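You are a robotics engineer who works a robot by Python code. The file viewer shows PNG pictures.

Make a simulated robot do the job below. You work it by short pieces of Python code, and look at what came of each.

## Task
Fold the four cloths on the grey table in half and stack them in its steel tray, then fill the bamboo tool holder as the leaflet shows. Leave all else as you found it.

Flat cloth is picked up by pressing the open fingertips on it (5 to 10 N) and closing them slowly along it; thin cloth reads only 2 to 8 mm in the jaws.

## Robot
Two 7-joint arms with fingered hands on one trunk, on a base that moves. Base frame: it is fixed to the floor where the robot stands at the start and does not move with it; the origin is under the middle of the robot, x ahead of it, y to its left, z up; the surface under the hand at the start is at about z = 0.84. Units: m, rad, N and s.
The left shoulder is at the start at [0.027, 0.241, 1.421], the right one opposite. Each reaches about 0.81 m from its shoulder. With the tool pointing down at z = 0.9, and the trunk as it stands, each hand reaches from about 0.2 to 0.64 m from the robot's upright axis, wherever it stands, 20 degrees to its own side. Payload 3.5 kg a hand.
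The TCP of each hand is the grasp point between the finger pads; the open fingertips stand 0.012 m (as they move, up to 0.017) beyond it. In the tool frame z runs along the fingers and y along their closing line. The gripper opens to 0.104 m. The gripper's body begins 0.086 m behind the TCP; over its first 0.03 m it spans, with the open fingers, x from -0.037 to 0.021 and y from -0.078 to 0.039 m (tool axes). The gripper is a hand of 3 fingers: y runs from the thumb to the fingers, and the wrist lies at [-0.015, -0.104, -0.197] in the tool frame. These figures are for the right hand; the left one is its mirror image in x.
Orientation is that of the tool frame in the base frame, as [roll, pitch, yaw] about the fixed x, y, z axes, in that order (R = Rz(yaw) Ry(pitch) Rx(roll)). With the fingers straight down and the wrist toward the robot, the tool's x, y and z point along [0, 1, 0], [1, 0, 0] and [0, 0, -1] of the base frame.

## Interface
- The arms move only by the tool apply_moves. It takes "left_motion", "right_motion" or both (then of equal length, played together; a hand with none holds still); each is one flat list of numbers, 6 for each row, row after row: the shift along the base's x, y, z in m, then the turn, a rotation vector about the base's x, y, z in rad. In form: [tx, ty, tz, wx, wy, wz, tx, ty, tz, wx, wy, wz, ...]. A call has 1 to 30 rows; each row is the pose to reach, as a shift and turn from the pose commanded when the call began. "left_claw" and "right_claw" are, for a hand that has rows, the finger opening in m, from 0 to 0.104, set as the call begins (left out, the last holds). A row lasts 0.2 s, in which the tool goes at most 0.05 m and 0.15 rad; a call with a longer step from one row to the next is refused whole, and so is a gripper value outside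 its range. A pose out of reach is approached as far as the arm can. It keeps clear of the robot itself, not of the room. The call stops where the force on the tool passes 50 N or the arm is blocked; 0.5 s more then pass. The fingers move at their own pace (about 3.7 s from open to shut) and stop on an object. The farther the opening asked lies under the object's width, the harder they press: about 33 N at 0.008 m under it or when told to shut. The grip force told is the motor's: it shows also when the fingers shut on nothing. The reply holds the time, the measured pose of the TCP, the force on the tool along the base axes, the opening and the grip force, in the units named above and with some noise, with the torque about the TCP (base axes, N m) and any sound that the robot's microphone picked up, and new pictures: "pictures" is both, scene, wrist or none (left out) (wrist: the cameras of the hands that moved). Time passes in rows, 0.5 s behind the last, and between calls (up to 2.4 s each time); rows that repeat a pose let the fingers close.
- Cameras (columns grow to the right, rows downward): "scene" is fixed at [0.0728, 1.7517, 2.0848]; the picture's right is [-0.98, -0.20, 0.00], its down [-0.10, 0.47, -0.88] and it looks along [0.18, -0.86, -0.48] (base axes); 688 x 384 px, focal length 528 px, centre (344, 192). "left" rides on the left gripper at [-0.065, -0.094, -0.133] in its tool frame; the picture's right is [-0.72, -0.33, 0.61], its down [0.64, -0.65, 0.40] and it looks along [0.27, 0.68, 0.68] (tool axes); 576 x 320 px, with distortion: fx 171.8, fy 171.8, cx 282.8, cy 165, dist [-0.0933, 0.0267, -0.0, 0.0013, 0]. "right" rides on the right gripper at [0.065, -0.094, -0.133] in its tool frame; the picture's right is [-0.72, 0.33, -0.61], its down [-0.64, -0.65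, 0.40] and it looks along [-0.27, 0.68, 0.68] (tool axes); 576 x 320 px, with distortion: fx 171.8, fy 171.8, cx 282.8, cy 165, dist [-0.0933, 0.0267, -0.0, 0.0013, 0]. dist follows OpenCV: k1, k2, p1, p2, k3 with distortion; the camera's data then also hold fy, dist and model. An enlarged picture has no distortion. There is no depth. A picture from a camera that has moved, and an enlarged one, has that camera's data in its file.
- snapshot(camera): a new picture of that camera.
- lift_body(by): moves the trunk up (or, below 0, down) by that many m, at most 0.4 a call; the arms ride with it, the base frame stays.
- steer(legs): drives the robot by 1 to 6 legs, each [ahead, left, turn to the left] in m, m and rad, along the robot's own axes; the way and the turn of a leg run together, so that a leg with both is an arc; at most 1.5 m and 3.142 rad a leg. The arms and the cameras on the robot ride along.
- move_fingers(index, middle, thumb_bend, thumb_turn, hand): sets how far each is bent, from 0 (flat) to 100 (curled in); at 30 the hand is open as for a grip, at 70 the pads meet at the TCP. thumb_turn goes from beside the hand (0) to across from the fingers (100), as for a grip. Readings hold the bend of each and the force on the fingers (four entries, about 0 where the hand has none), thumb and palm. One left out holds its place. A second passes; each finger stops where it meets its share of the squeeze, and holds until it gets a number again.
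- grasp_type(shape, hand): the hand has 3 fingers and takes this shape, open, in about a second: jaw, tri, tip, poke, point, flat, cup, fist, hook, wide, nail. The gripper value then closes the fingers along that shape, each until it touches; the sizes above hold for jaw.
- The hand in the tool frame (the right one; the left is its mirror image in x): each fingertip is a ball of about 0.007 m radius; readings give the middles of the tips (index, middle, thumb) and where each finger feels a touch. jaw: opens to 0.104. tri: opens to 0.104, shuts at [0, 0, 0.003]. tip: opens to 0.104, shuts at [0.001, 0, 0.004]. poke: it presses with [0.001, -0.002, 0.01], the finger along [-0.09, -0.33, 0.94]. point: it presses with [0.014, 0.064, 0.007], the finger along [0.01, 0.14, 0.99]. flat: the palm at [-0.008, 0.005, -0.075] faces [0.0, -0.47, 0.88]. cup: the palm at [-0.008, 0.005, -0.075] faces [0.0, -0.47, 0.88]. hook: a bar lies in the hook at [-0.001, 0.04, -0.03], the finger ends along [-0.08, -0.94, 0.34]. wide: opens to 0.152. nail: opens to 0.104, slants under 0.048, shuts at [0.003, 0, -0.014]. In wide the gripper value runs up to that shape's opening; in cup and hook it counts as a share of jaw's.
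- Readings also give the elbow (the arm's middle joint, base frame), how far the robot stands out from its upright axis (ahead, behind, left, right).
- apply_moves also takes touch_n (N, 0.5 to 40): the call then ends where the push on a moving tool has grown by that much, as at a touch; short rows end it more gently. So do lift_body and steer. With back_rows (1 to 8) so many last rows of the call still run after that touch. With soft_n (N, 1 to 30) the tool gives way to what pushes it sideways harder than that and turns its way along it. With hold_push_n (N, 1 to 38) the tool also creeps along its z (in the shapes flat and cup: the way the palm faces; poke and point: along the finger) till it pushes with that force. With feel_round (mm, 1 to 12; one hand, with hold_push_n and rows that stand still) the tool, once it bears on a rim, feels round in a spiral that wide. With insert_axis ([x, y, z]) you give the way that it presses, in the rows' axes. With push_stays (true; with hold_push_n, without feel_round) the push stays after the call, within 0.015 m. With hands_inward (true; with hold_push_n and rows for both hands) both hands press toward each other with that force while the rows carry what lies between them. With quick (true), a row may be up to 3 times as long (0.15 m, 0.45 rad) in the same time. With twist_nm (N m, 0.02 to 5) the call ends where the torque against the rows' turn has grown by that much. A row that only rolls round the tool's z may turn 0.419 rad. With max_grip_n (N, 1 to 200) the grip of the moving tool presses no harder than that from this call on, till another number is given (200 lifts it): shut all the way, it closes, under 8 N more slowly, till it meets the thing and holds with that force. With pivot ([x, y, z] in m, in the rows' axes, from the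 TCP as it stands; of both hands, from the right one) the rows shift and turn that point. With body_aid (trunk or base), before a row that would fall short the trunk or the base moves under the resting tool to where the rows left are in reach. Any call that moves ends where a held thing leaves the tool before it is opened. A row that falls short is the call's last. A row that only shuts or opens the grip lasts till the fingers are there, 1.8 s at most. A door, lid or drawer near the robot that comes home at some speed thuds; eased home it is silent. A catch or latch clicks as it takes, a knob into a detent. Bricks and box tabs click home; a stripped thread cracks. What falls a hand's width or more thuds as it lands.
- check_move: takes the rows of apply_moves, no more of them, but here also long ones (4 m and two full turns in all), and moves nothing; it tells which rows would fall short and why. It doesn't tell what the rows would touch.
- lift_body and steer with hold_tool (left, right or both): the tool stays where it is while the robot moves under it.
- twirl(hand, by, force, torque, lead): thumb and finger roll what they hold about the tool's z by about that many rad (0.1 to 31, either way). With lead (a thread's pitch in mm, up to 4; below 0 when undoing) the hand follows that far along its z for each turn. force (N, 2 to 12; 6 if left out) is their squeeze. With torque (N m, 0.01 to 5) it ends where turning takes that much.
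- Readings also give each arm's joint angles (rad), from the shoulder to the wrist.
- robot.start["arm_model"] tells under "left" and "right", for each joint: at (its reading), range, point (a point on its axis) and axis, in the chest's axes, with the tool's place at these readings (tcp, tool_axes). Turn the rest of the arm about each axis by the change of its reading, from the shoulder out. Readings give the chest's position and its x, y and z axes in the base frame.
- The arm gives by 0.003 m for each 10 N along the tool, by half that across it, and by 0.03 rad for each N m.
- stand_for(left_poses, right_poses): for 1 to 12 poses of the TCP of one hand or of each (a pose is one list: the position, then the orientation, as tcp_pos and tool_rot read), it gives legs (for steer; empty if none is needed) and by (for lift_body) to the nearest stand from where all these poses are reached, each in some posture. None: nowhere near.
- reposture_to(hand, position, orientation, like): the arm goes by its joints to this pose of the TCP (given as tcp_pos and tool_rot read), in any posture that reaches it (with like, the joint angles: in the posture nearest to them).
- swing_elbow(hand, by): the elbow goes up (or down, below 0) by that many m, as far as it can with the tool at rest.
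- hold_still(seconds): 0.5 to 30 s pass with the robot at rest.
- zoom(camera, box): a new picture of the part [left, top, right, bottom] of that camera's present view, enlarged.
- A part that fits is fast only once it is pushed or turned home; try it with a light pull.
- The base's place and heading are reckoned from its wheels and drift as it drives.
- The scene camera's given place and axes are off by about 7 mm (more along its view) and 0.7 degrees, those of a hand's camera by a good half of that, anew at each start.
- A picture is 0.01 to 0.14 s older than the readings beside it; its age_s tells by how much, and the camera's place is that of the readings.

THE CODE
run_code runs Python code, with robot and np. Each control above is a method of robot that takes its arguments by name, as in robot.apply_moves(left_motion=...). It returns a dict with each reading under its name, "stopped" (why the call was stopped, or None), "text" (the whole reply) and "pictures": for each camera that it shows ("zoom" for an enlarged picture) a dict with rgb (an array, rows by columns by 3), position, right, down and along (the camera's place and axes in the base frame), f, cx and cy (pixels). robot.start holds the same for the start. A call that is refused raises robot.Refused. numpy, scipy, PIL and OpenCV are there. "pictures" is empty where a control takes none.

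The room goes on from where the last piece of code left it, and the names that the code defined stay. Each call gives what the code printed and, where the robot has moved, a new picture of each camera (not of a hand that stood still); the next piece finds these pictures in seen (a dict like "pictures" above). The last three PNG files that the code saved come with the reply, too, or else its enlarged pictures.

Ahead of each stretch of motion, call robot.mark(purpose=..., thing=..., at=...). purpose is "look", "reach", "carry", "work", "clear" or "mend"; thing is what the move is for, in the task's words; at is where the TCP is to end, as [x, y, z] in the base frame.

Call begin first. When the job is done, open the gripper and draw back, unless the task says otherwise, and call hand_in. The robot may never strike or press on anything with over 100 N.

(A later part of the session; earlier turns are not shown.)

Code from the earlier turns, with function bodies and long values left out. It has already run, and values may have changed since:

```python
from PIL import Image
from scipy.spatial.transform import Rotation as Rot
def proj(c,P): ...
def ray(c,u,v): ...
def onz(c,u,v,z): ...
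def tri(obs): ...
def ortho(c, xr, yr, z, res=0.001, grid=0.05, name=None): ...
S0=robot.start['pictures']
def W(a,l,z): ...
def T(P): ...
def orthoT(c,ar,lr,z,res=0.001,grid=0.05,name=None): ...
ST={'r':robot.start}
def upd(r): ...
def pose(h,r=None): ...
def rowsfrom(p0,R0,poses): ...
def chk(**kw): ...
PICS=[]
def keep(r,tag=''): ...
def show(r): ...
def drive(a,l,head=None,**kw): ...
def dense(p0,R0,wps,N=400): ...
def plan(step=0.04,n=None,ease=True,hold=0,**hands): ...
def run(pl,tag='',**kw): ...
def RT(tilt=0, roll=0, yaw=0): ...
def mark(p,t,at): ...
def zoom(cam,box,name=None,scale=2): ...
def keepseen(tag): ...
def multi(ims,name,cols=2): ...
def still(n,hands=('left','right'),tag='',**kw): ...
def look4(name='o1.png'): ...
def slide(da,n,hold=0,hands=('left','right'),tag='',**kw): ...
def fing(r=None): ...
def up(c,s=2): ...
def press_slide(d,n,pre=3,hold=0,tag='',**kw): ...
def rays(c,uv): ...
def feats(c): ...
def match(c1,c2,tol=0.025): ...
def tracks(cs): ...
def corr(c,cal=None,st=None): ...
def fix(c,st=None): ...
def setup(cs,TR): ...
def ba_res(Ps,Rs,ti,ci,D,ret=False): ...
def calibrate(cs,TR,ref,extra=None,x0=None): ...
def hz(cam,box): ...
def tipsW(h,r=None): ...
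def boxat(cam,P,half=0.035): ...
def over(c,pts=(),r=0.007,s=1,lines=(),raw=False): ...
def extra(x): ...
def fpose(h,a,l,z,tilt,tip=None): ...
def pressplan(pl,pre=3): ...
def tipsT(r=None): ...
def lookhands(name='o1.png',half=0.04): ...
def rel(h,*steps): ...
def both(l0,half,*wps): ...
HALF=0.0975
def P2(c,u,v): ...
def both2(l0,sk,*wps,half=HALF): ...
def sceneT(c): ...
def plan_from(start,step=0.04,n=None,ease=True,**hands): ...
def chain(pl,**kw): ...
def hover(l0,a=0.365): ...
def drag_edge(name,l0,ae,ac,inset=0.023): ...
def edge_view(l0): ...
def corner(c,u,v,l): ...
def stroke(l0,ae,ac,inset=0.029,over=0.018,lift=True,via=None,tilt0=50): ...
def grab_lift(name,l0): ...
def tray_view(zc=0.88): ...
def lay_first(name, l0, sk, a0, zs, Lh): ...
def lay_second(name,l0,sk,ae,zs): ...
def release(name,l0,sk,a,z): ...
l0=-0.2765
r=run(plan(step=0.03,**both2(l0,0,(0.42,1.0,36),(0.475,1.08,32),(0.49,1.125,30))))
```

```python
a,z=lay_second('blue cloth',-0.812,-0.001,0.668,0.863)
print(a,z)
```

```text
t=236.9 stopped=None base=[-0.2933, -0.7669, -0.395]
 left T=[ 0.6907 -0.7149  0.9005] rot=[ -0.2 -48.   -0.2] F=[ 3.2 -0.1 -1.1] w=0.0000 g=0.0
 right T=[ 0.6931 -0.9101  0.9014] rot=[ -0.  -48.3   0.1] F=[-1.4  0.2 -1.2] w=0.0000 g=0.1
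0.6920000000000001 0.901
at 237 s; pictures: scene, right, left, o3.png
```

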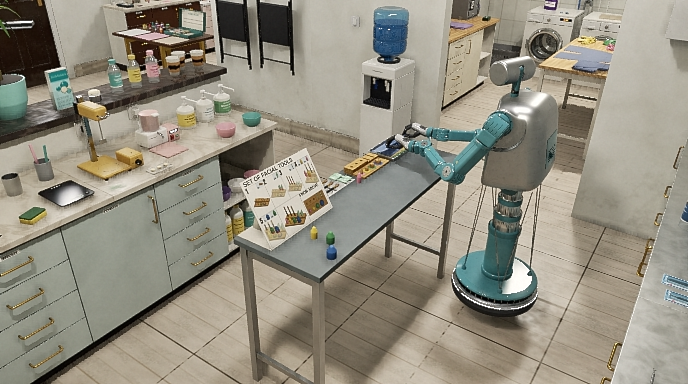

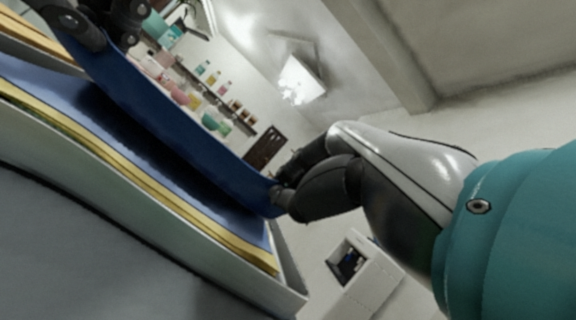

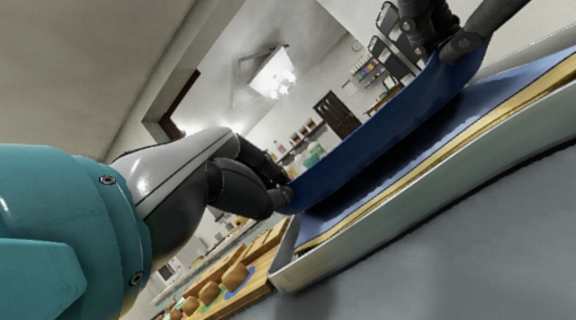

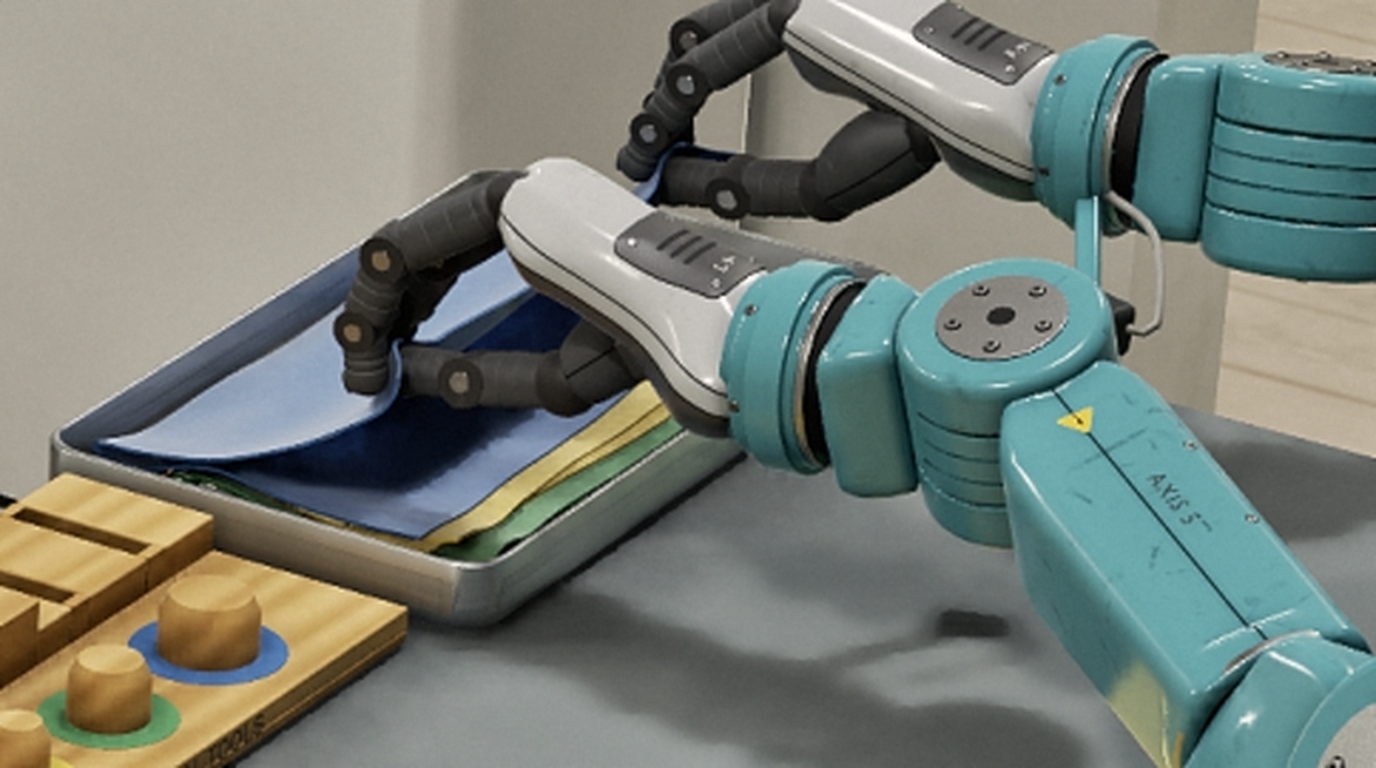

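```python
release('blue cloth',-0.812,-0.001,a,z)
```

```text
t=239.3 stopped=None base=[-0.2933, -0.7669, -0.395]
 left T=[ 0.5805 -0.7144  0.9599] rot=[ -0. -20.  -0.] F=[ 1.9 -0.1 -0.7] w=0.0204 g=0.0
 right T=[ 0.5792 -0.9093  0.9593] rot=[  0.3 -19.9   0.2] F=[ 0.3 -0.1 -0.7] w=0.0229 g=0.0
at 239 s; pictures: scene, right, left, o1.png, o2.png
```

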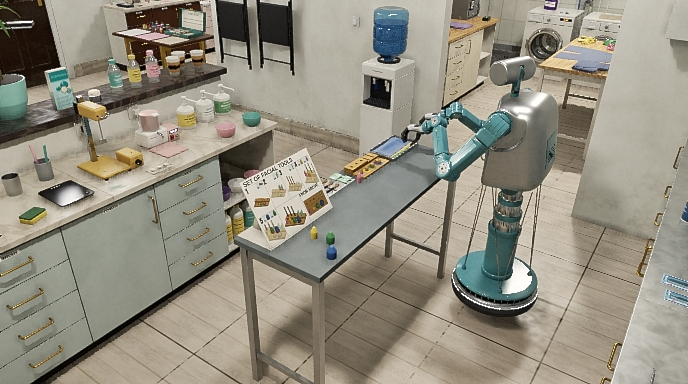

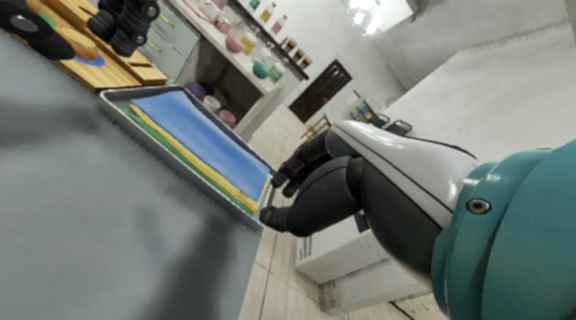

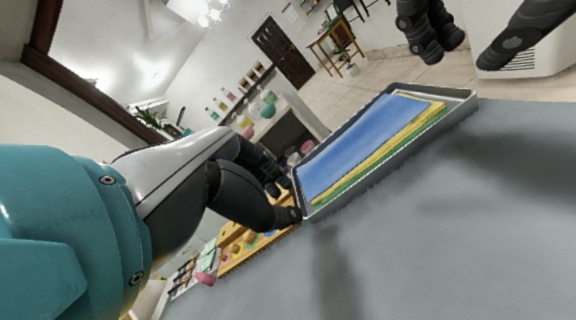

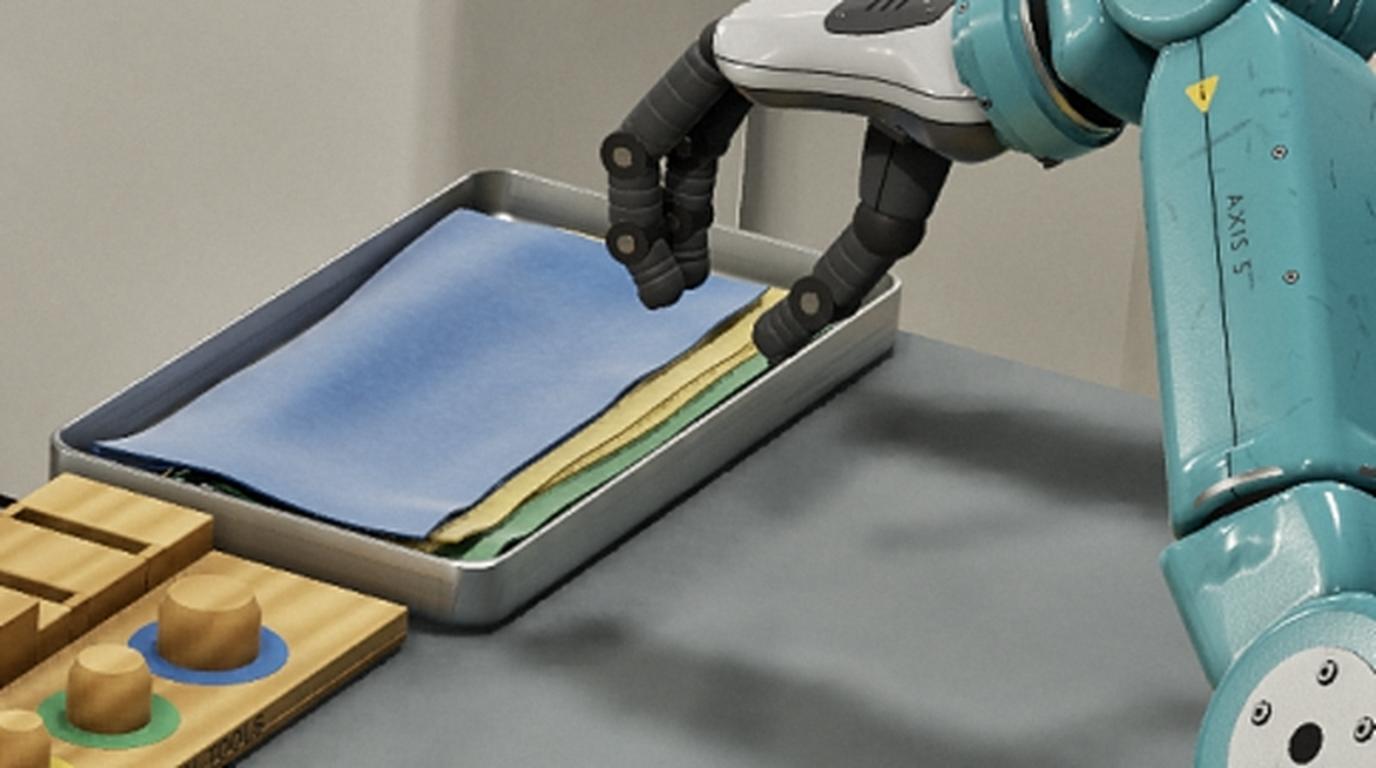

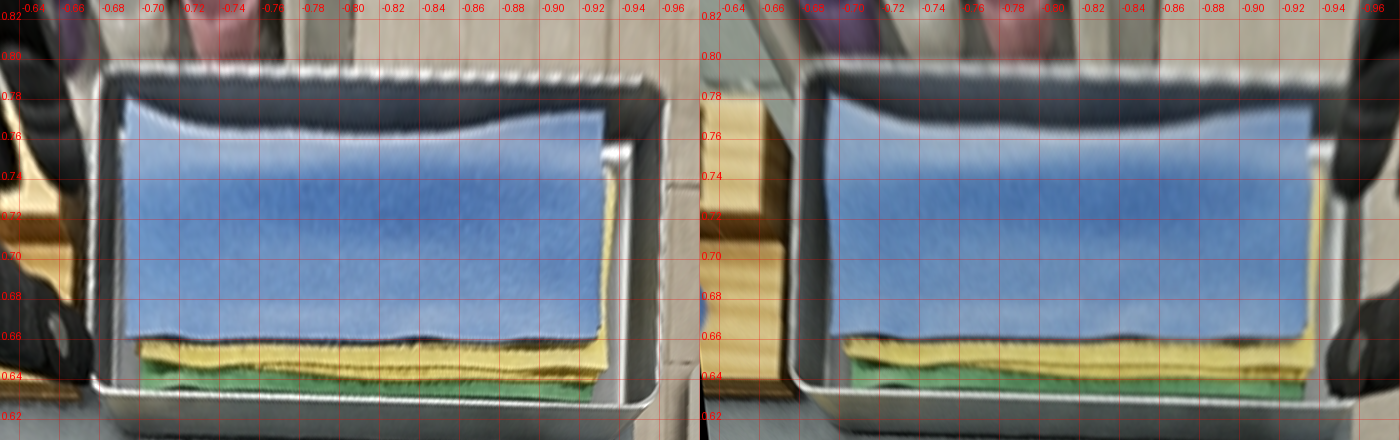

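```python
def boxT(c,aa,ll,zz_):
    uv=proj(c,np.array([W(a,l,z) for a in aa for l in ll for z in zz_])); return [*uv.min(0),*uv.max(0)]
sc=sceneT(S0['scene'])
ZH=zoom('scene',[240,145,336,252],'o1.png')
ZP=zoom('scene',boxT(sc,(0.69,0.82),(-0.38,-0.08),(0.84,0.87)),'o2.png')
ZQ=zoom('scene',boxT(sc,(0.64,0.81),(-0.66,-0.34),(0.84,0.88)),'o3.png')
print(ST['r'].keys())
print(robot.start['arm_model']['left'])
```

```text
dict_keys(['stopped', 'text', 'time', 'left_tcp_pos', 'left_tool_rot', 'left_ft_force', 'left_moment', 'left_width', 'left_grip_force', 'left_shape', 'left_bend', 'left_finger forces', 'left_fingertips', 'left_joint angles', 'left_elbow', 'right_tcp_pos', 'right_tool_rot', 'right_ft_force', 'right_moment', 'right_width', 'right_grip_force', 'right_shape', 'right_bend', 'right_finger forces', 'right_fingertips', 'right_joint angles', 'right_elbow', "left joints allow a turn about the tool's z of", "right joints allow a turn about the tool's z of", 'trunk travel left (down, up)', 'robot x, y, heading', 'stands out', 'chest position', 'chest axes', 'pictures'])
{'at': [0.25272, 0.36669, 0.14975, 1.8949, 0.39584, -1.51495, -0.0178], 'range': [[-1.15192, 2.96706], [-0.40143, 2.56563], [-2.56563, 2.56563], [0.03491, 2.51327], [-2.86234, 2.86234], [-2.00713, 2.00713], [-3.00197, 3.00197]], 'point': [[0.02, 0.1735, 0.0], [0.02, 0.2405, 0.0], [0.0411, 0.273, -0.0818], [0.1175, 0.3527, -0.264], [0.2056, 0.3653, -0.235], [0.3609, 0.3686, -0.1268], [0.3948, 0.3686, -0.1701]], 'axis': [[0.0, -1.0, 0.0], [0.9682, 0.0, 0.25], [-0.2334, -0.3586, 0.9039], [0.233, -0.9231, -0.306], [-0.8205, -0.0177, -0.5713], [0.0137, -0.9998, 0.0113], [-0.6164, 0.0005, 0.7875]], 'slides': [False, False, False, False, False, False, False], 'tcp': [0.469, 0.3534, -0.3221], 'tool_axes': [[0.0003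, 1.0, -0.0003], [0.9998, -0.0003, 0.0183], [0.0183, -0.0003, -0.9998]]}
at 239 s; pictures: o1.png, o2.png, o3.png
```

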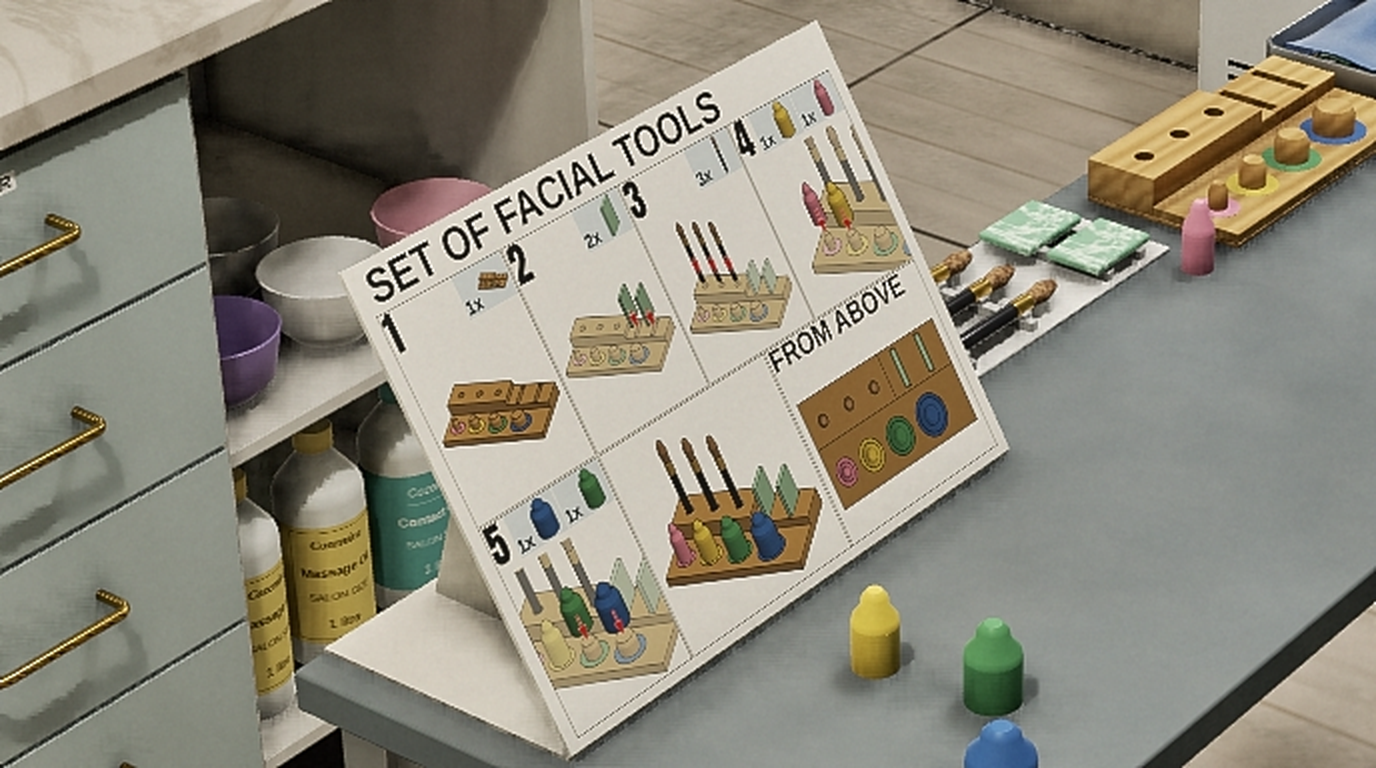

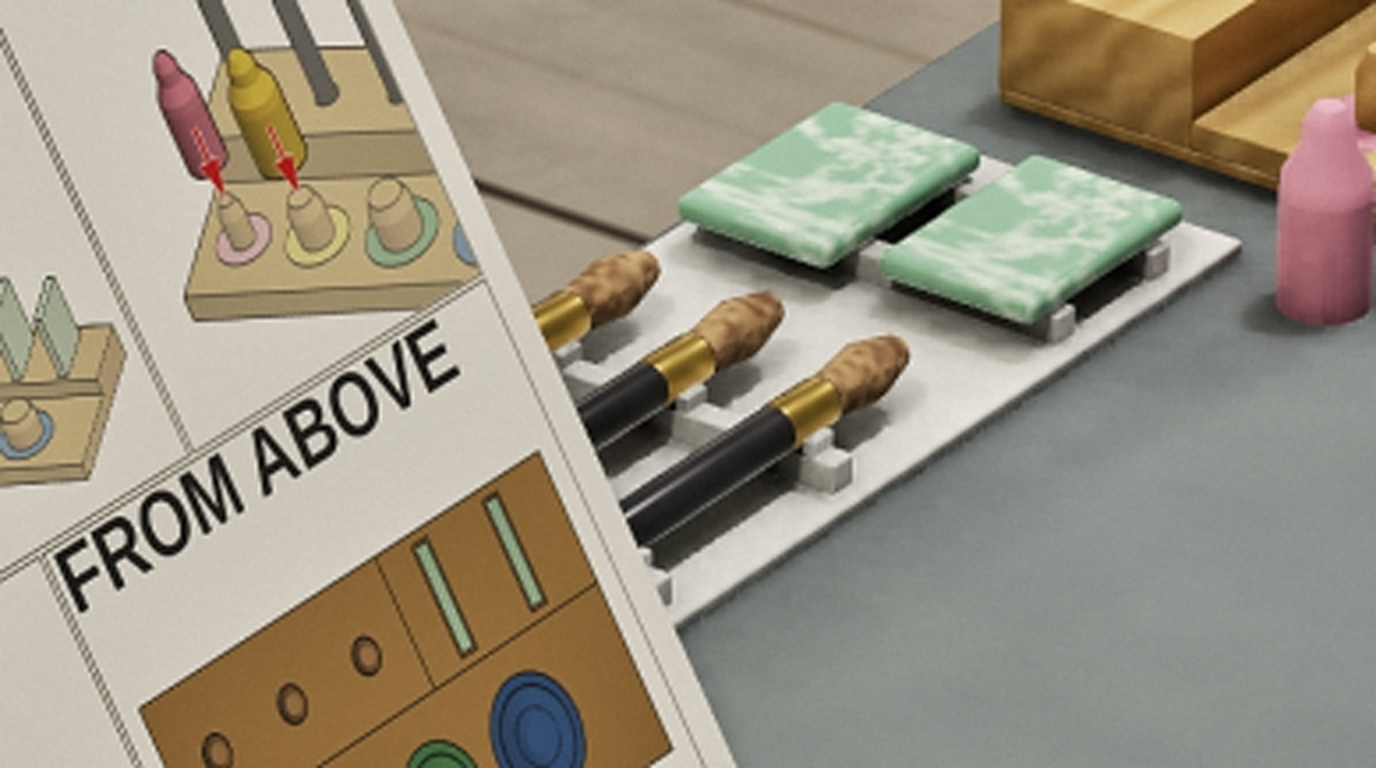

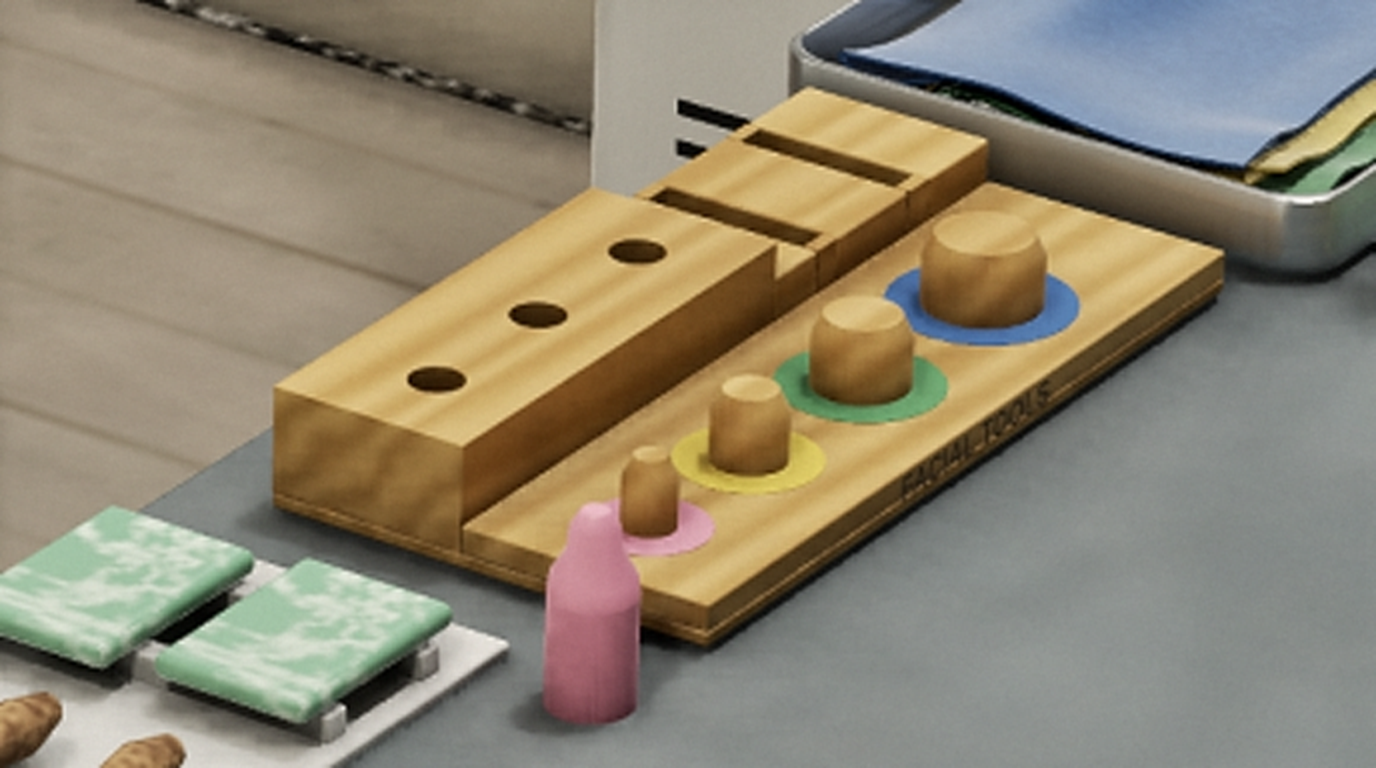

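```python
r=ST['r']
for k in ['stands out','chest position','chest axes','trunk travel left (down, up)','left_joint angles','right_joint angles','left_elbow','robot x, y, heading']: print(k,r[k])
print(T(np.array([*r['robot x, y, heading'][:2],0])),T(np.array(r['chest position'])))
from scipy.optimize import least_squares
AM=robot.start['arm_model']
def fk_chest(h,q,links=False):
    m=AM[h]; R=np.eye(3); t=np.zeros(3); pts=[]
    for i in range(7):
        ax=R@np.array(m['axis'][i]); p=R@np.array(m['point'][i])+t; pts.append(p)
        Q=Rot.from_rotvec(ax/np.linalg.norm(ax)*(q[i]-m['at'][i])).as_matrix()
        R=Q@R; t=Q@(t-p)+p
    P=R@np.array(m['tcp'])+t; Rt=R@np.array(m['tool_axes']).T
    return (P,Rt,pts) if links else (P,Rt)
def chest(shift=(0,0,0)):
    r=ST['r']; return np.array(r['chest position'])+W(*shift), np.array(r['chest axes']).reshape(3,3).T
def fk(h,q,shift=(0,0,0)):
    c,C=chest(shift); P,R,pts=fk_chest(h,q,True); return c+C@P, C@R, [c+C@p for p in pts]
for h in('left','right'):
    P,R,pts=fk(h,r[h+'_joint angles']); print(T(P),T(pose(h)[0]),np.degrees((Rot.from_matrix(R)*pose(h)[1].inv()).magnitude())); print([T(p).round(3).tolist() for p in pts])
```

```text
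stands out [0.6, 0.24, 0.37, 0.37]
chest position [-0.2468, -0.7855, 1.201]
chest axes [[0.9139, -0.3841, -0.1313], [0.3875, 0.9219, 0.0], [0.121, -0.0509, 0.9913]]
trunk travel left (down, up) [-0.295, 0.459]
left_joint angles [0.679, 0.274, -0.668, 2.039, -0.079, -1.525, 0.716]
right_joint angles [0.721, 0.262, -0.737, 2.012, -0.084, -1.538, 0.771]
left_elbow [0.049, -0.579, 0.958]
robot x, y, heading [-0.2933, -0.7669, -0.395]
[ 0.02393853 -0.82072373  0.        ] [ 0.07401569 -0.82002571  1.201     ]
[ 0.58078458 -0.71445196  0.96020742] [ 0.5805062  -0.71437054  0.9599    ] 0.09186532233684279
[[0.094, -0.647, 1.198], [0.095, -0.58, 1.198], [0.14, -0.555, 1.124], [0.268, -0.516, 0.958], [0.33, -0.575, 0.995], [0.415, -0.699, 1.11], [0.461, -0.699, 1.08]]
[ 0.5794523  -0.90993897  0.95915435] [ 0.57923092 -0.90933165  0.9593    ] 0.18724101911704574
[[0.093, -0.994, 1.198], [0.093, -1.061, 1.198], [0.142, -1.084, 1.126], [0.275, -1.121, 0.964], [0.335, -1.058, 0.998], [0.414, -0.926, 1.109], [0.46, -0.926, 1.079]]
at 239 s; pictures: none, as the robot has not moved
```

```python
def ik(h,P,R,q0=None,shift=(0,0,0),tries=6,w=0.002):
    rg=np.array(AM[h]['range']); R=R.as_matrix(); best=None
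    q0=np.array(ST['r'][h+'_joint angles']) if q0 is None else np.array(q0)
    rs=np.random.RandomState(0)
    def f(q):
        p,Q,_=fk(h,q,shift); return np.r_[p-P,0.2*Rot.from_matrix(Q@R.T).as_rotvec(),w*(q-q0)]
    for k in range(tries):
        s=np.clip(q0+(rs.randn(7)*0.5 if k else 0),rg[:,0]+0.06,rg[:,1]-0.06)
        o=least_squares(f,s,bounds=(rg[:,0]+0.05,rg[:,1]-0.05),max_nfev=60)
        e=np.linalg.norm(o.fun[:6])
        if best is None or e<best[0]-1e-4: best=(e,o.x)
        if e<3e-4: break
    return best
def test(h,name,p,R,shift,q0=None):
    e,q=ik(h,W(*p),R,q0,shift); pts=fk(h,q,shift)[2]
    print('%-22s err %.4f'%(name,e),q.round(2),'elbow',T(pts[3]).round(2),'wrist',T(pts[5]).round(2)); return q
for ab,lb in((0.10,-0.48),(0.13,-0.48)):
    sh=(ab-0.024,lb+0.8207,0); print(ab,lb)
    for nm,p,R in [('plate pick r0',(0.775,-0.335,0.856),RT()),('plate pick r30',(0.775,-0.335,0.856),RT(roll=30)),('plate pick r15',(0.775,-0.335,0.856),RT(roll=15)),
               ('plate put r-60',(0.76,-0.61,0.91),RT(roll=-60)),('plate put r-75',(0.76,-0.61,0.91),RT(roll=-75)),
               ('brush pick',(0.79,-0.18,0.856),RT()),('brush put',(0.76,-0.51,0.96),RT(roll=-90)),('brush put y30',(0.76,-0.42,0.96),RT(roll=-90,yaw=30)),('brush put y50',(0.76,-0.42,0.96),RT(roll=-90,yaw=50)),
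               ('blue pick',(0.41,0.255,0.865),RT(tilt=20,yaw=40)),('yellow pick',(0.54,0.185,0.865),RT(tilt=20,yaw=40)),('blue put',(0.695,-0.58,0.88),RT(tilt=20,yaw=-10)),
               ('yaw90',(0.76,-0.61,0.92),RT(yaw=-90)),('yaw90 pick',(0.775,-0.32,0.856),RT(yaw=-90))]:
        test('left',nm,p,R,sh)
    for nm,p,R in [('R plate pick r0',(0.775,-0.305,0.856),RT()),('R plate pick r-30',(0.775,-0.305,0.856),RT(roll=-30)),('R put r60',(0.76,-0.565,0.91),RT(roll=60)),('R put yaw90',(0.76,-0.565,0.92),RT(yaw=90)),('R pick yaw90',(0.775,-0.32,0.856),RT(yaw=90))]:
        test('right',nm,p,R,sh)
```

```text
0.1 -0.48
plate pick r0          err 0.0001 [ 0.98  0.13 -0.55  1.08  0.22 -1.2   0.45] elbow [ 0.41 -0.22  1.02] wrist [ 0.67 -0.32  1.05]
plate pick r30         err 0.0001 [ 1.11 -0.06 -0.81  0.8  -0.15 -1.32  0.5 ] elbow [ 0.43 -0.28  1.05] wrist [ 0.67 -0.42  1.03]
plate pick r15         err 0.0001 [ 1.04  0.05 -0.68  0.99  0.03 -1.28  0.48] elbow [ 0.42 -0.24  1.03] wrist [ 0.67 -0.37  1.05]
plate put r-60         err 0.0002 [ 0.93 -0.28 -0.25  0.76  0.78 -0.64  0.35] elbow [ 0.4  -0.33  1.02] wrist [ 0.66 -0.43  1.  ]
plate put r-75         err 0.0003 [ 0.95 -0.35  0.11  0.55  1.14 -0.65 -0.19] elbow [ 0.4  -0.34  1.02] wrist [ 0.66 -0.42  0.95]
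brush pick             err 0.0001 [ 1.    0.35 -0.41  0.97  0.46 -1.09  0.13] elbow [ 0.41 -0.15  1.03] wrist [ 0.69 -0.16  1.05]
brush put              err 0.0002 [ 0.83 -0.27  0.29  0.85  1.23 -0.96 -0.08] elbow [ 0.38 -0.31  0.99] wrist [ 0.66 -0.31  0.95]
brush put y30          err 0.0001 [ 0.5   0.11 -0.35  1.42  0.61 -0.17  1.19] elbow [ 0.31 -0.22  0.93] wrist [ 0.57 -0.3   0.94]
brush put y50          err 0.0003 [ 0.37 -0.35 -0.03  1.47 -0.44 -0.15  1.68] elbow [ 0.26 -0.34  0.93] wrist [ 0.54 -0.37  0.95]
blue pick              err 0.0001 [-0.22  0.56  1.03  1.57  0.77 -0.85 -0.19] elbow [ 0.1  -0.06  0.97] wrist [0.27 0.16 1.01]
yellow pick            err 0.0001 [-0.05  0.7   0.56  1.61  0.36 -0.84  0.4 ] elbow [ 0.16 -0.03  0.98] wrist [0.4  0.09 1.01]
blue put               err 0.0000 [ 0.81 -0.18 -0.91  1.28 -0.28 -1.13  0.86] elbow [ 0.37 -0.32  0.98] wrist [ 0.53 -0.54  1.03]
yaw90                  err 0.0571 [ 1.47 -0.35 -0.77  0.2   1.25 -1.03 -1.22] elbow [ 0.44 -0.36  1.15] wrist [ 0.7  -0.48  1.12]
yaw90 pick             err 0.0363 [ 1.38  0.08 -0.51  0.2   1.16 -1.31 -1.66] elbow [ 0.46 -0.23  1.13] wrist [ 0.74 -0.22  1.06]
R plate pick r0        err 0.0655 [ 1.37 -0.35 -1.57  0.54  0.66 -0.83  1.21] elbow [ 0.43 -0.59  1.11] wrist [ 0.62 -0.39  1.05]
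R plate pick r-30      err 0.1163 [ 1.35 -0.35 -1.57  0.67  0.41 -1.1   1.06] elbow [ 0.43 -0.59  1.1 ] wrist [ 0.59 -0.37  1.05]
R put r60              err 0.0001 [ 0.79  0.05  0.    1.08  1.   -1.04  0.15] elbow [ 0.38 -0.73  0.98] wrist [ 0.66 -0.74  1.  ]
R put yaw90            err 0.0206 [ 1.47 -0.06 -0.32  0.21  0.93 -1.4  -1.51] elbow [ 0.47 -0.69  1.16] wrist [ 0.74 -0.67  1.12]
R pick yaw90           err 0.0857 [ 1.4  -0.35 -1.3   0.22  1.74 -0.79 -1.25] elbow [ 0.43 -0.59  1.12] wrist [ 0.67 -0.47  1.06]
0.13 -0.48
plate pick r0          err 0.0000 [ 0.89  0.18 -0.56  1.29  0.22 -1.29  0.5 ] elbow [ 0.42 -0.2   1.  ] wrist [ 0.67 -0.32  1.05]
plate pick r30         err 0.0001 [ 1.01  0.02 -0.83  1.06 -0.15 -1.46  0.51] elbow [ 0.45 -0.25  1.02] wrist [ 0.67 -0.42  1.03]
plate pick r15         err 0.0000 [ 0.95  0.11 -0.7   1.21  0.02 -1.39  0.51] elbow [ 0.44 -0.22  1.01] wrist [ 0.67 -0.37  1.05]
plate put r-60         err 0.0001 [ 0.79 -0.22 -0.36  1.02  0.69 -0.69  0.54] elbow [ 0.4  -0.32  0.98] wrist [ 0.66 -0.43  1.  ]
plate put r-75         err 0.0002 [ 0.75 -0.33 -0.07  0.88  1.05 -0.67  0.06] elbow [ 0.39 -0.34  0.98] wrist [ 0.66 -0.42  0.95]
brush pick             err 0.0001 [ 0.88  0.42 -0.4   1.2   0.46 -1.17  0.21] elbow [ 0.41 -0.13  1.01] wrist [ 0.69 -0.16  1.05]
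brush put              err 0.0001 [ 0.68 -0.27  0.2   1.09  1.21 -0.97  0.04] elbow [ 0.38 -0.32  0.96] wrist [ 0.66 -0.31  0.95]
brush put y30          err 0.0001 [ 0.39  0.09 -0.3   1.56  0.58 -0.23  1.16] elbow [ 0.3  -0.22  0.91] wrist [ 0.57 -0.3   0.94]
brush put y50          err 0.0003 [ 0.26 -0.35 -0.08  1.6  -0.41 -0.18  1.64] elbow [ 0.26 -0.34  0.92] wrist [ 0.54 -0.37  0.94]
blue pick              err 0.0001 [-0.25  0.51  1.12  1.6   0.83 -0.88 -0.28] elbow [ 0.12 -0.07  0.96] wrist [0.27 0.16 1.01]
yellow pick            err 0.0001 [-0.13  0.63  0.67  1.69  0.4  -0.86  0.32] elbow [ 0.16 -0.05  0.97] wrist [0.4  0.09 1.01]
blue put               err 0.0000 [ 0.75 -0.15 -0.94  1.42 -0.32 -1.21  0.88] elbow [ 0.38 -0.31  0.97] wrist [ 0.53 -0.54  1.03]
yaw90                  err 0.0382 [ 1.48 -0.35 -0.94  0.21  1.42 -1.07 -1.19] elbow [ 0.47 -0.37  1.15] wrist [ 0.72 -0.49  1.12]
yaw90 pick             err 0.0166 [ 1.36  0.07 -0.33  0.21  0.99 -1.4  -1.67] elbow [ 0.49 -0.23  1.12] wrist [ 0.77 -0.22  1.06]
R plate pick r0        err 0.0504 [ 1.37 -0.35 -1.57  0.61  0.64 -0.92  1.24] elbow [ 0.46 -0.59  1.11] wrist [ 0.63 -0.38  1.05]
R plate pick r-30      err 0.1046 [ 1.34 -0.35 -1.57  0.74  0.41 -1.19  1.08] elbow [ 0.46 -0.59  1.1 ] wrist [ 0.6  -0.36  1.05]
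R put r60              err 0.0001 [ 0.67  0.08 -0.03  1.28  0.99 -1.06  0.25] elbow [ 0.38 -0.74  0.96] wrist [ 0.66 -0.74  1.  ]
R put yaw90            err 0.0012 [ 1.42 -0.07 -0.16  0.3   0.78 -1.51 -1.48] elbow [ 0.5  -0.7   1.14] wrist [ 0.77 -0.67  1.12]
R pick yaw90           err 0.0666 [ 1.4  -0.35 -1.4   0.24  1.84 -0.83 -1.22] elbow [ 0.46 -0.59  1.12] wrist [ 0.7  -0.46  1.06]
at 239 s; pictures: none, as the robot has not moved
```

```python
mark('reach','green stone plate',W(0.666,-0.404,0.96))
r=drive(0.11,-0.51)
def snap(h,tag=''):
    r=robot.snapshot(camera=h); c=dict(r['pictures'][h]); c['tag']=tag; c['hand']=h; c['pose']=pose(h); c['base']=np.array(ST['r']['robot x, y, heading']); c['stand']=ST['stand']; PICS.append(c); return c
cl=snap('left'); cr=snap('right')
def hzT(h,aa,ll,zz_,pad=0):
    c=dict([p for p in PICS if p['hand']==h][-1]); p,R=pose(h); p0,R0_=c['pose']; Q=R*R0_.inv()
    c['position']=p+Q.apply(np.asarray(c['position'])-p0)
    for k in('right','down','along'): c[k]=Q.apply(np.asarray(c[k]))
    uv=proj(c,np.array([W(a,l,z) for a in aa for l in ll for z in zz_]))
    lo=np.clip(np.nanmin(uv,0)-pad,0,[560,304]); hi=np.clip(np.nanmax(uv,0)+pad,lo+16,[576,320])
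    return hz(h,[*lo,*hi])
V0={}
V0['Rplates']=hzT('right',(0.69,0.81),(-0.37,-0.27),(0.84,0.86))
V0['Lplates']=hzT('left',(0.69,0.81),(-0.37,-0.27),(0.84,0.86))
V0['Lslots']=hzT('left',(0.72,0.81),(-0.66,-0.54),(0.85,0.87))
V0['Rslots']=hzT('right',(0.72,0.81),(-0.66,-0.54),(0.85,0.87))
V0['Lholes']=hzT('left',(0.72,0.81),(-0.54,-0.39),(0.86,0.88))
V0['Rholes']=hzT('right',(0.72,0.81),(-0.54,-0.39),(0.86,0.88))
multi([Image.fromarray(c['rgb']) for c in V0.values()],'o1.png')
```

```text
t=241.8 stopped=None base=[-0.0945, -0.5112, -0.402]
 left T=[ 0.6693 -0.4049  0.9594] rot=[ -0.  -20.   -0.2] F=[ 1.6 -0.4 -0.5] w=0.0204 g=0.1
 right T=[ 0.6677 -0.6     0.9591] rot=[  0.1 -20.   -0.2] F=[ 0.2  0.7 -0.8] w=0.0229 g=0.1
at 242 s; pictures: scene, right, left, o1.png
```

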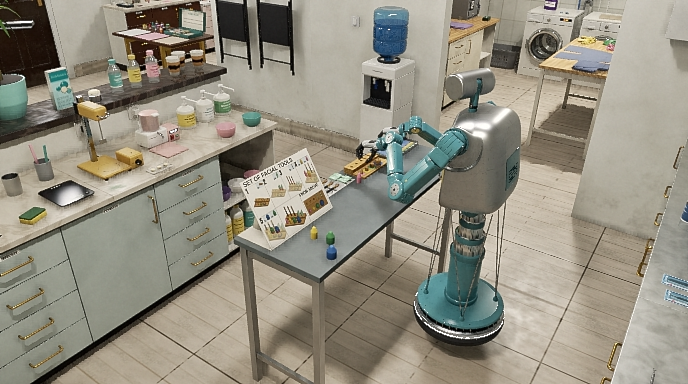

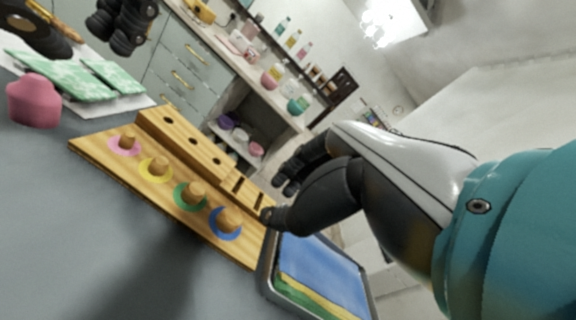

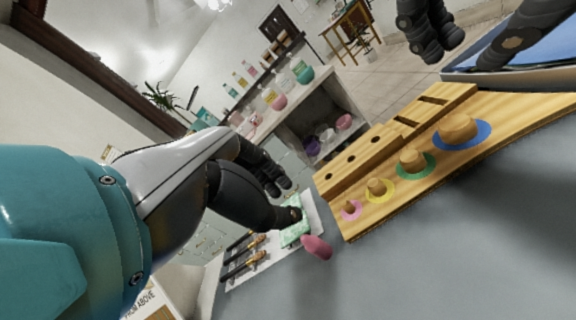

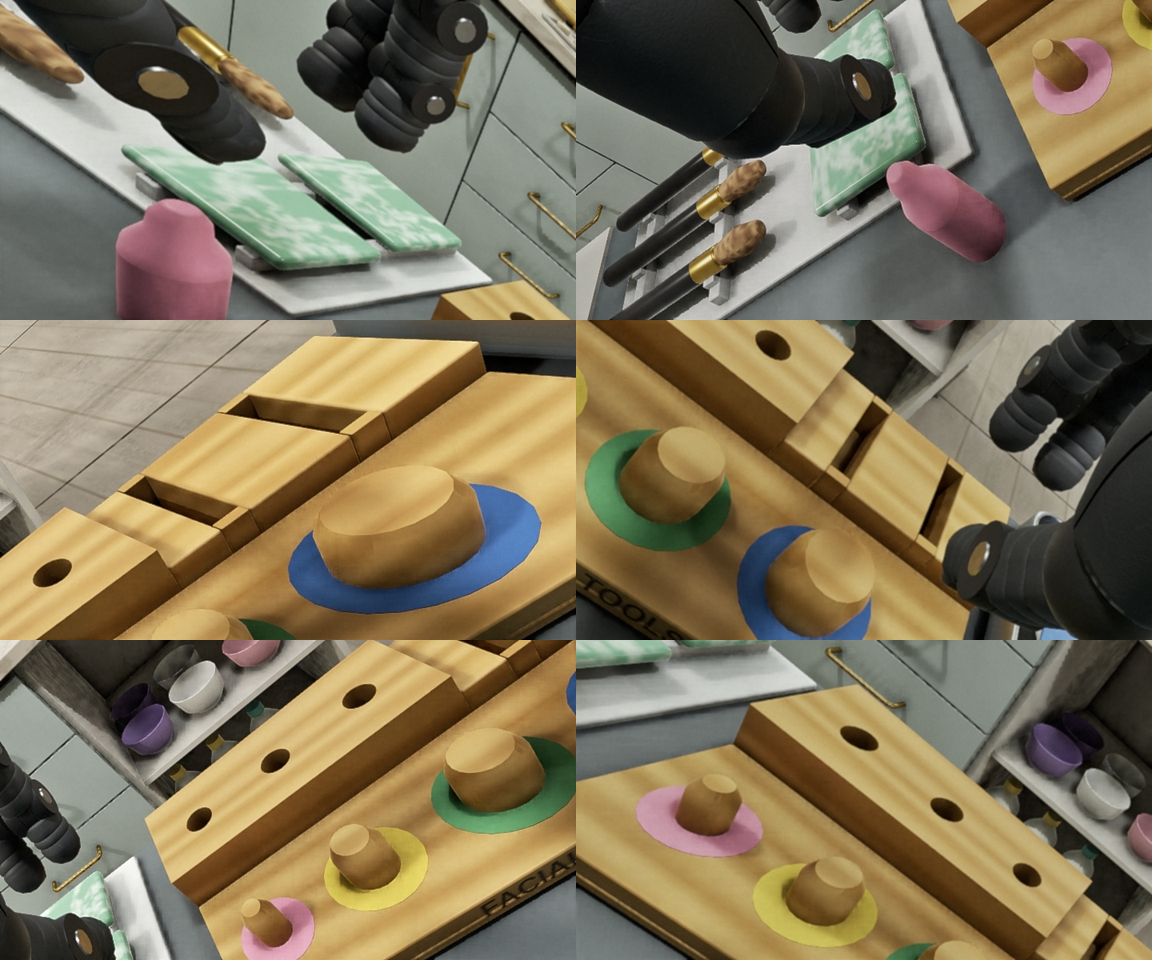

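```python
def t2(*obs):
    P,res=tri([(fix(c),u,v) for c,u,v in obs]); return T(P).round(4),res
Lh_,Rh_=V0['Lholes'],V0['Rholes']
for nm,(u,v),(u2,v2) in [('hole1',(198.5,819),(859.5,738.5)),('hole2',(275.5,761),(947,810)),('hole3',(359,696),(1027,875)),
                         ('blk FL',(173,883),(751,705)),('blk BL',(145,820),(860,685)),('blk FR',(451,676),(1035,925)),
                         ('peg pink top',(250.5,908.5),(720,783.5)),('peg yel top',(348.5,838.5),(840,872.5))]:
    print(nm,*t2((Lh_,u,v-640),(Rh_,u2-576,v2-640)))
Ls,Rs=V0['Lslots'],V0['Rslots']
multi([up(Ls,2),up(Rs,2)],'o1.png',cols=1)
multi([up(V0['Rplates'],2),up(V0['Lplates'],2)],'o2.png',cols=1)
```

```text
hole1 [ 0.7629 -0.4385  0.876 ] [0.0001 0.0001]
hole2 [ 0.7609 -0.4847  0.8761] [0.0004 0.0004]
hole3 [ 0.7591 -0.5305  0.8766] [0.0003 0.0003]
blk FL [ 0.7371 -0.4117  0.8761] [0.0004 0.0004]
blk BL [ 0.7988 -0.4115  0.8729] [0.0009 0.0009]
blk FR [ 0.7129 -0.5469  0.8946] [0.0012 0.0012]
peg pink top [ 0.6995 -0.4361  0.8732] [0.0005 0.0005]
peg yel top [ 0.6975 -0.4827  0.8743] [0.0001 0.0001]
at 242 s; pictures: o1.png, o2.png
```

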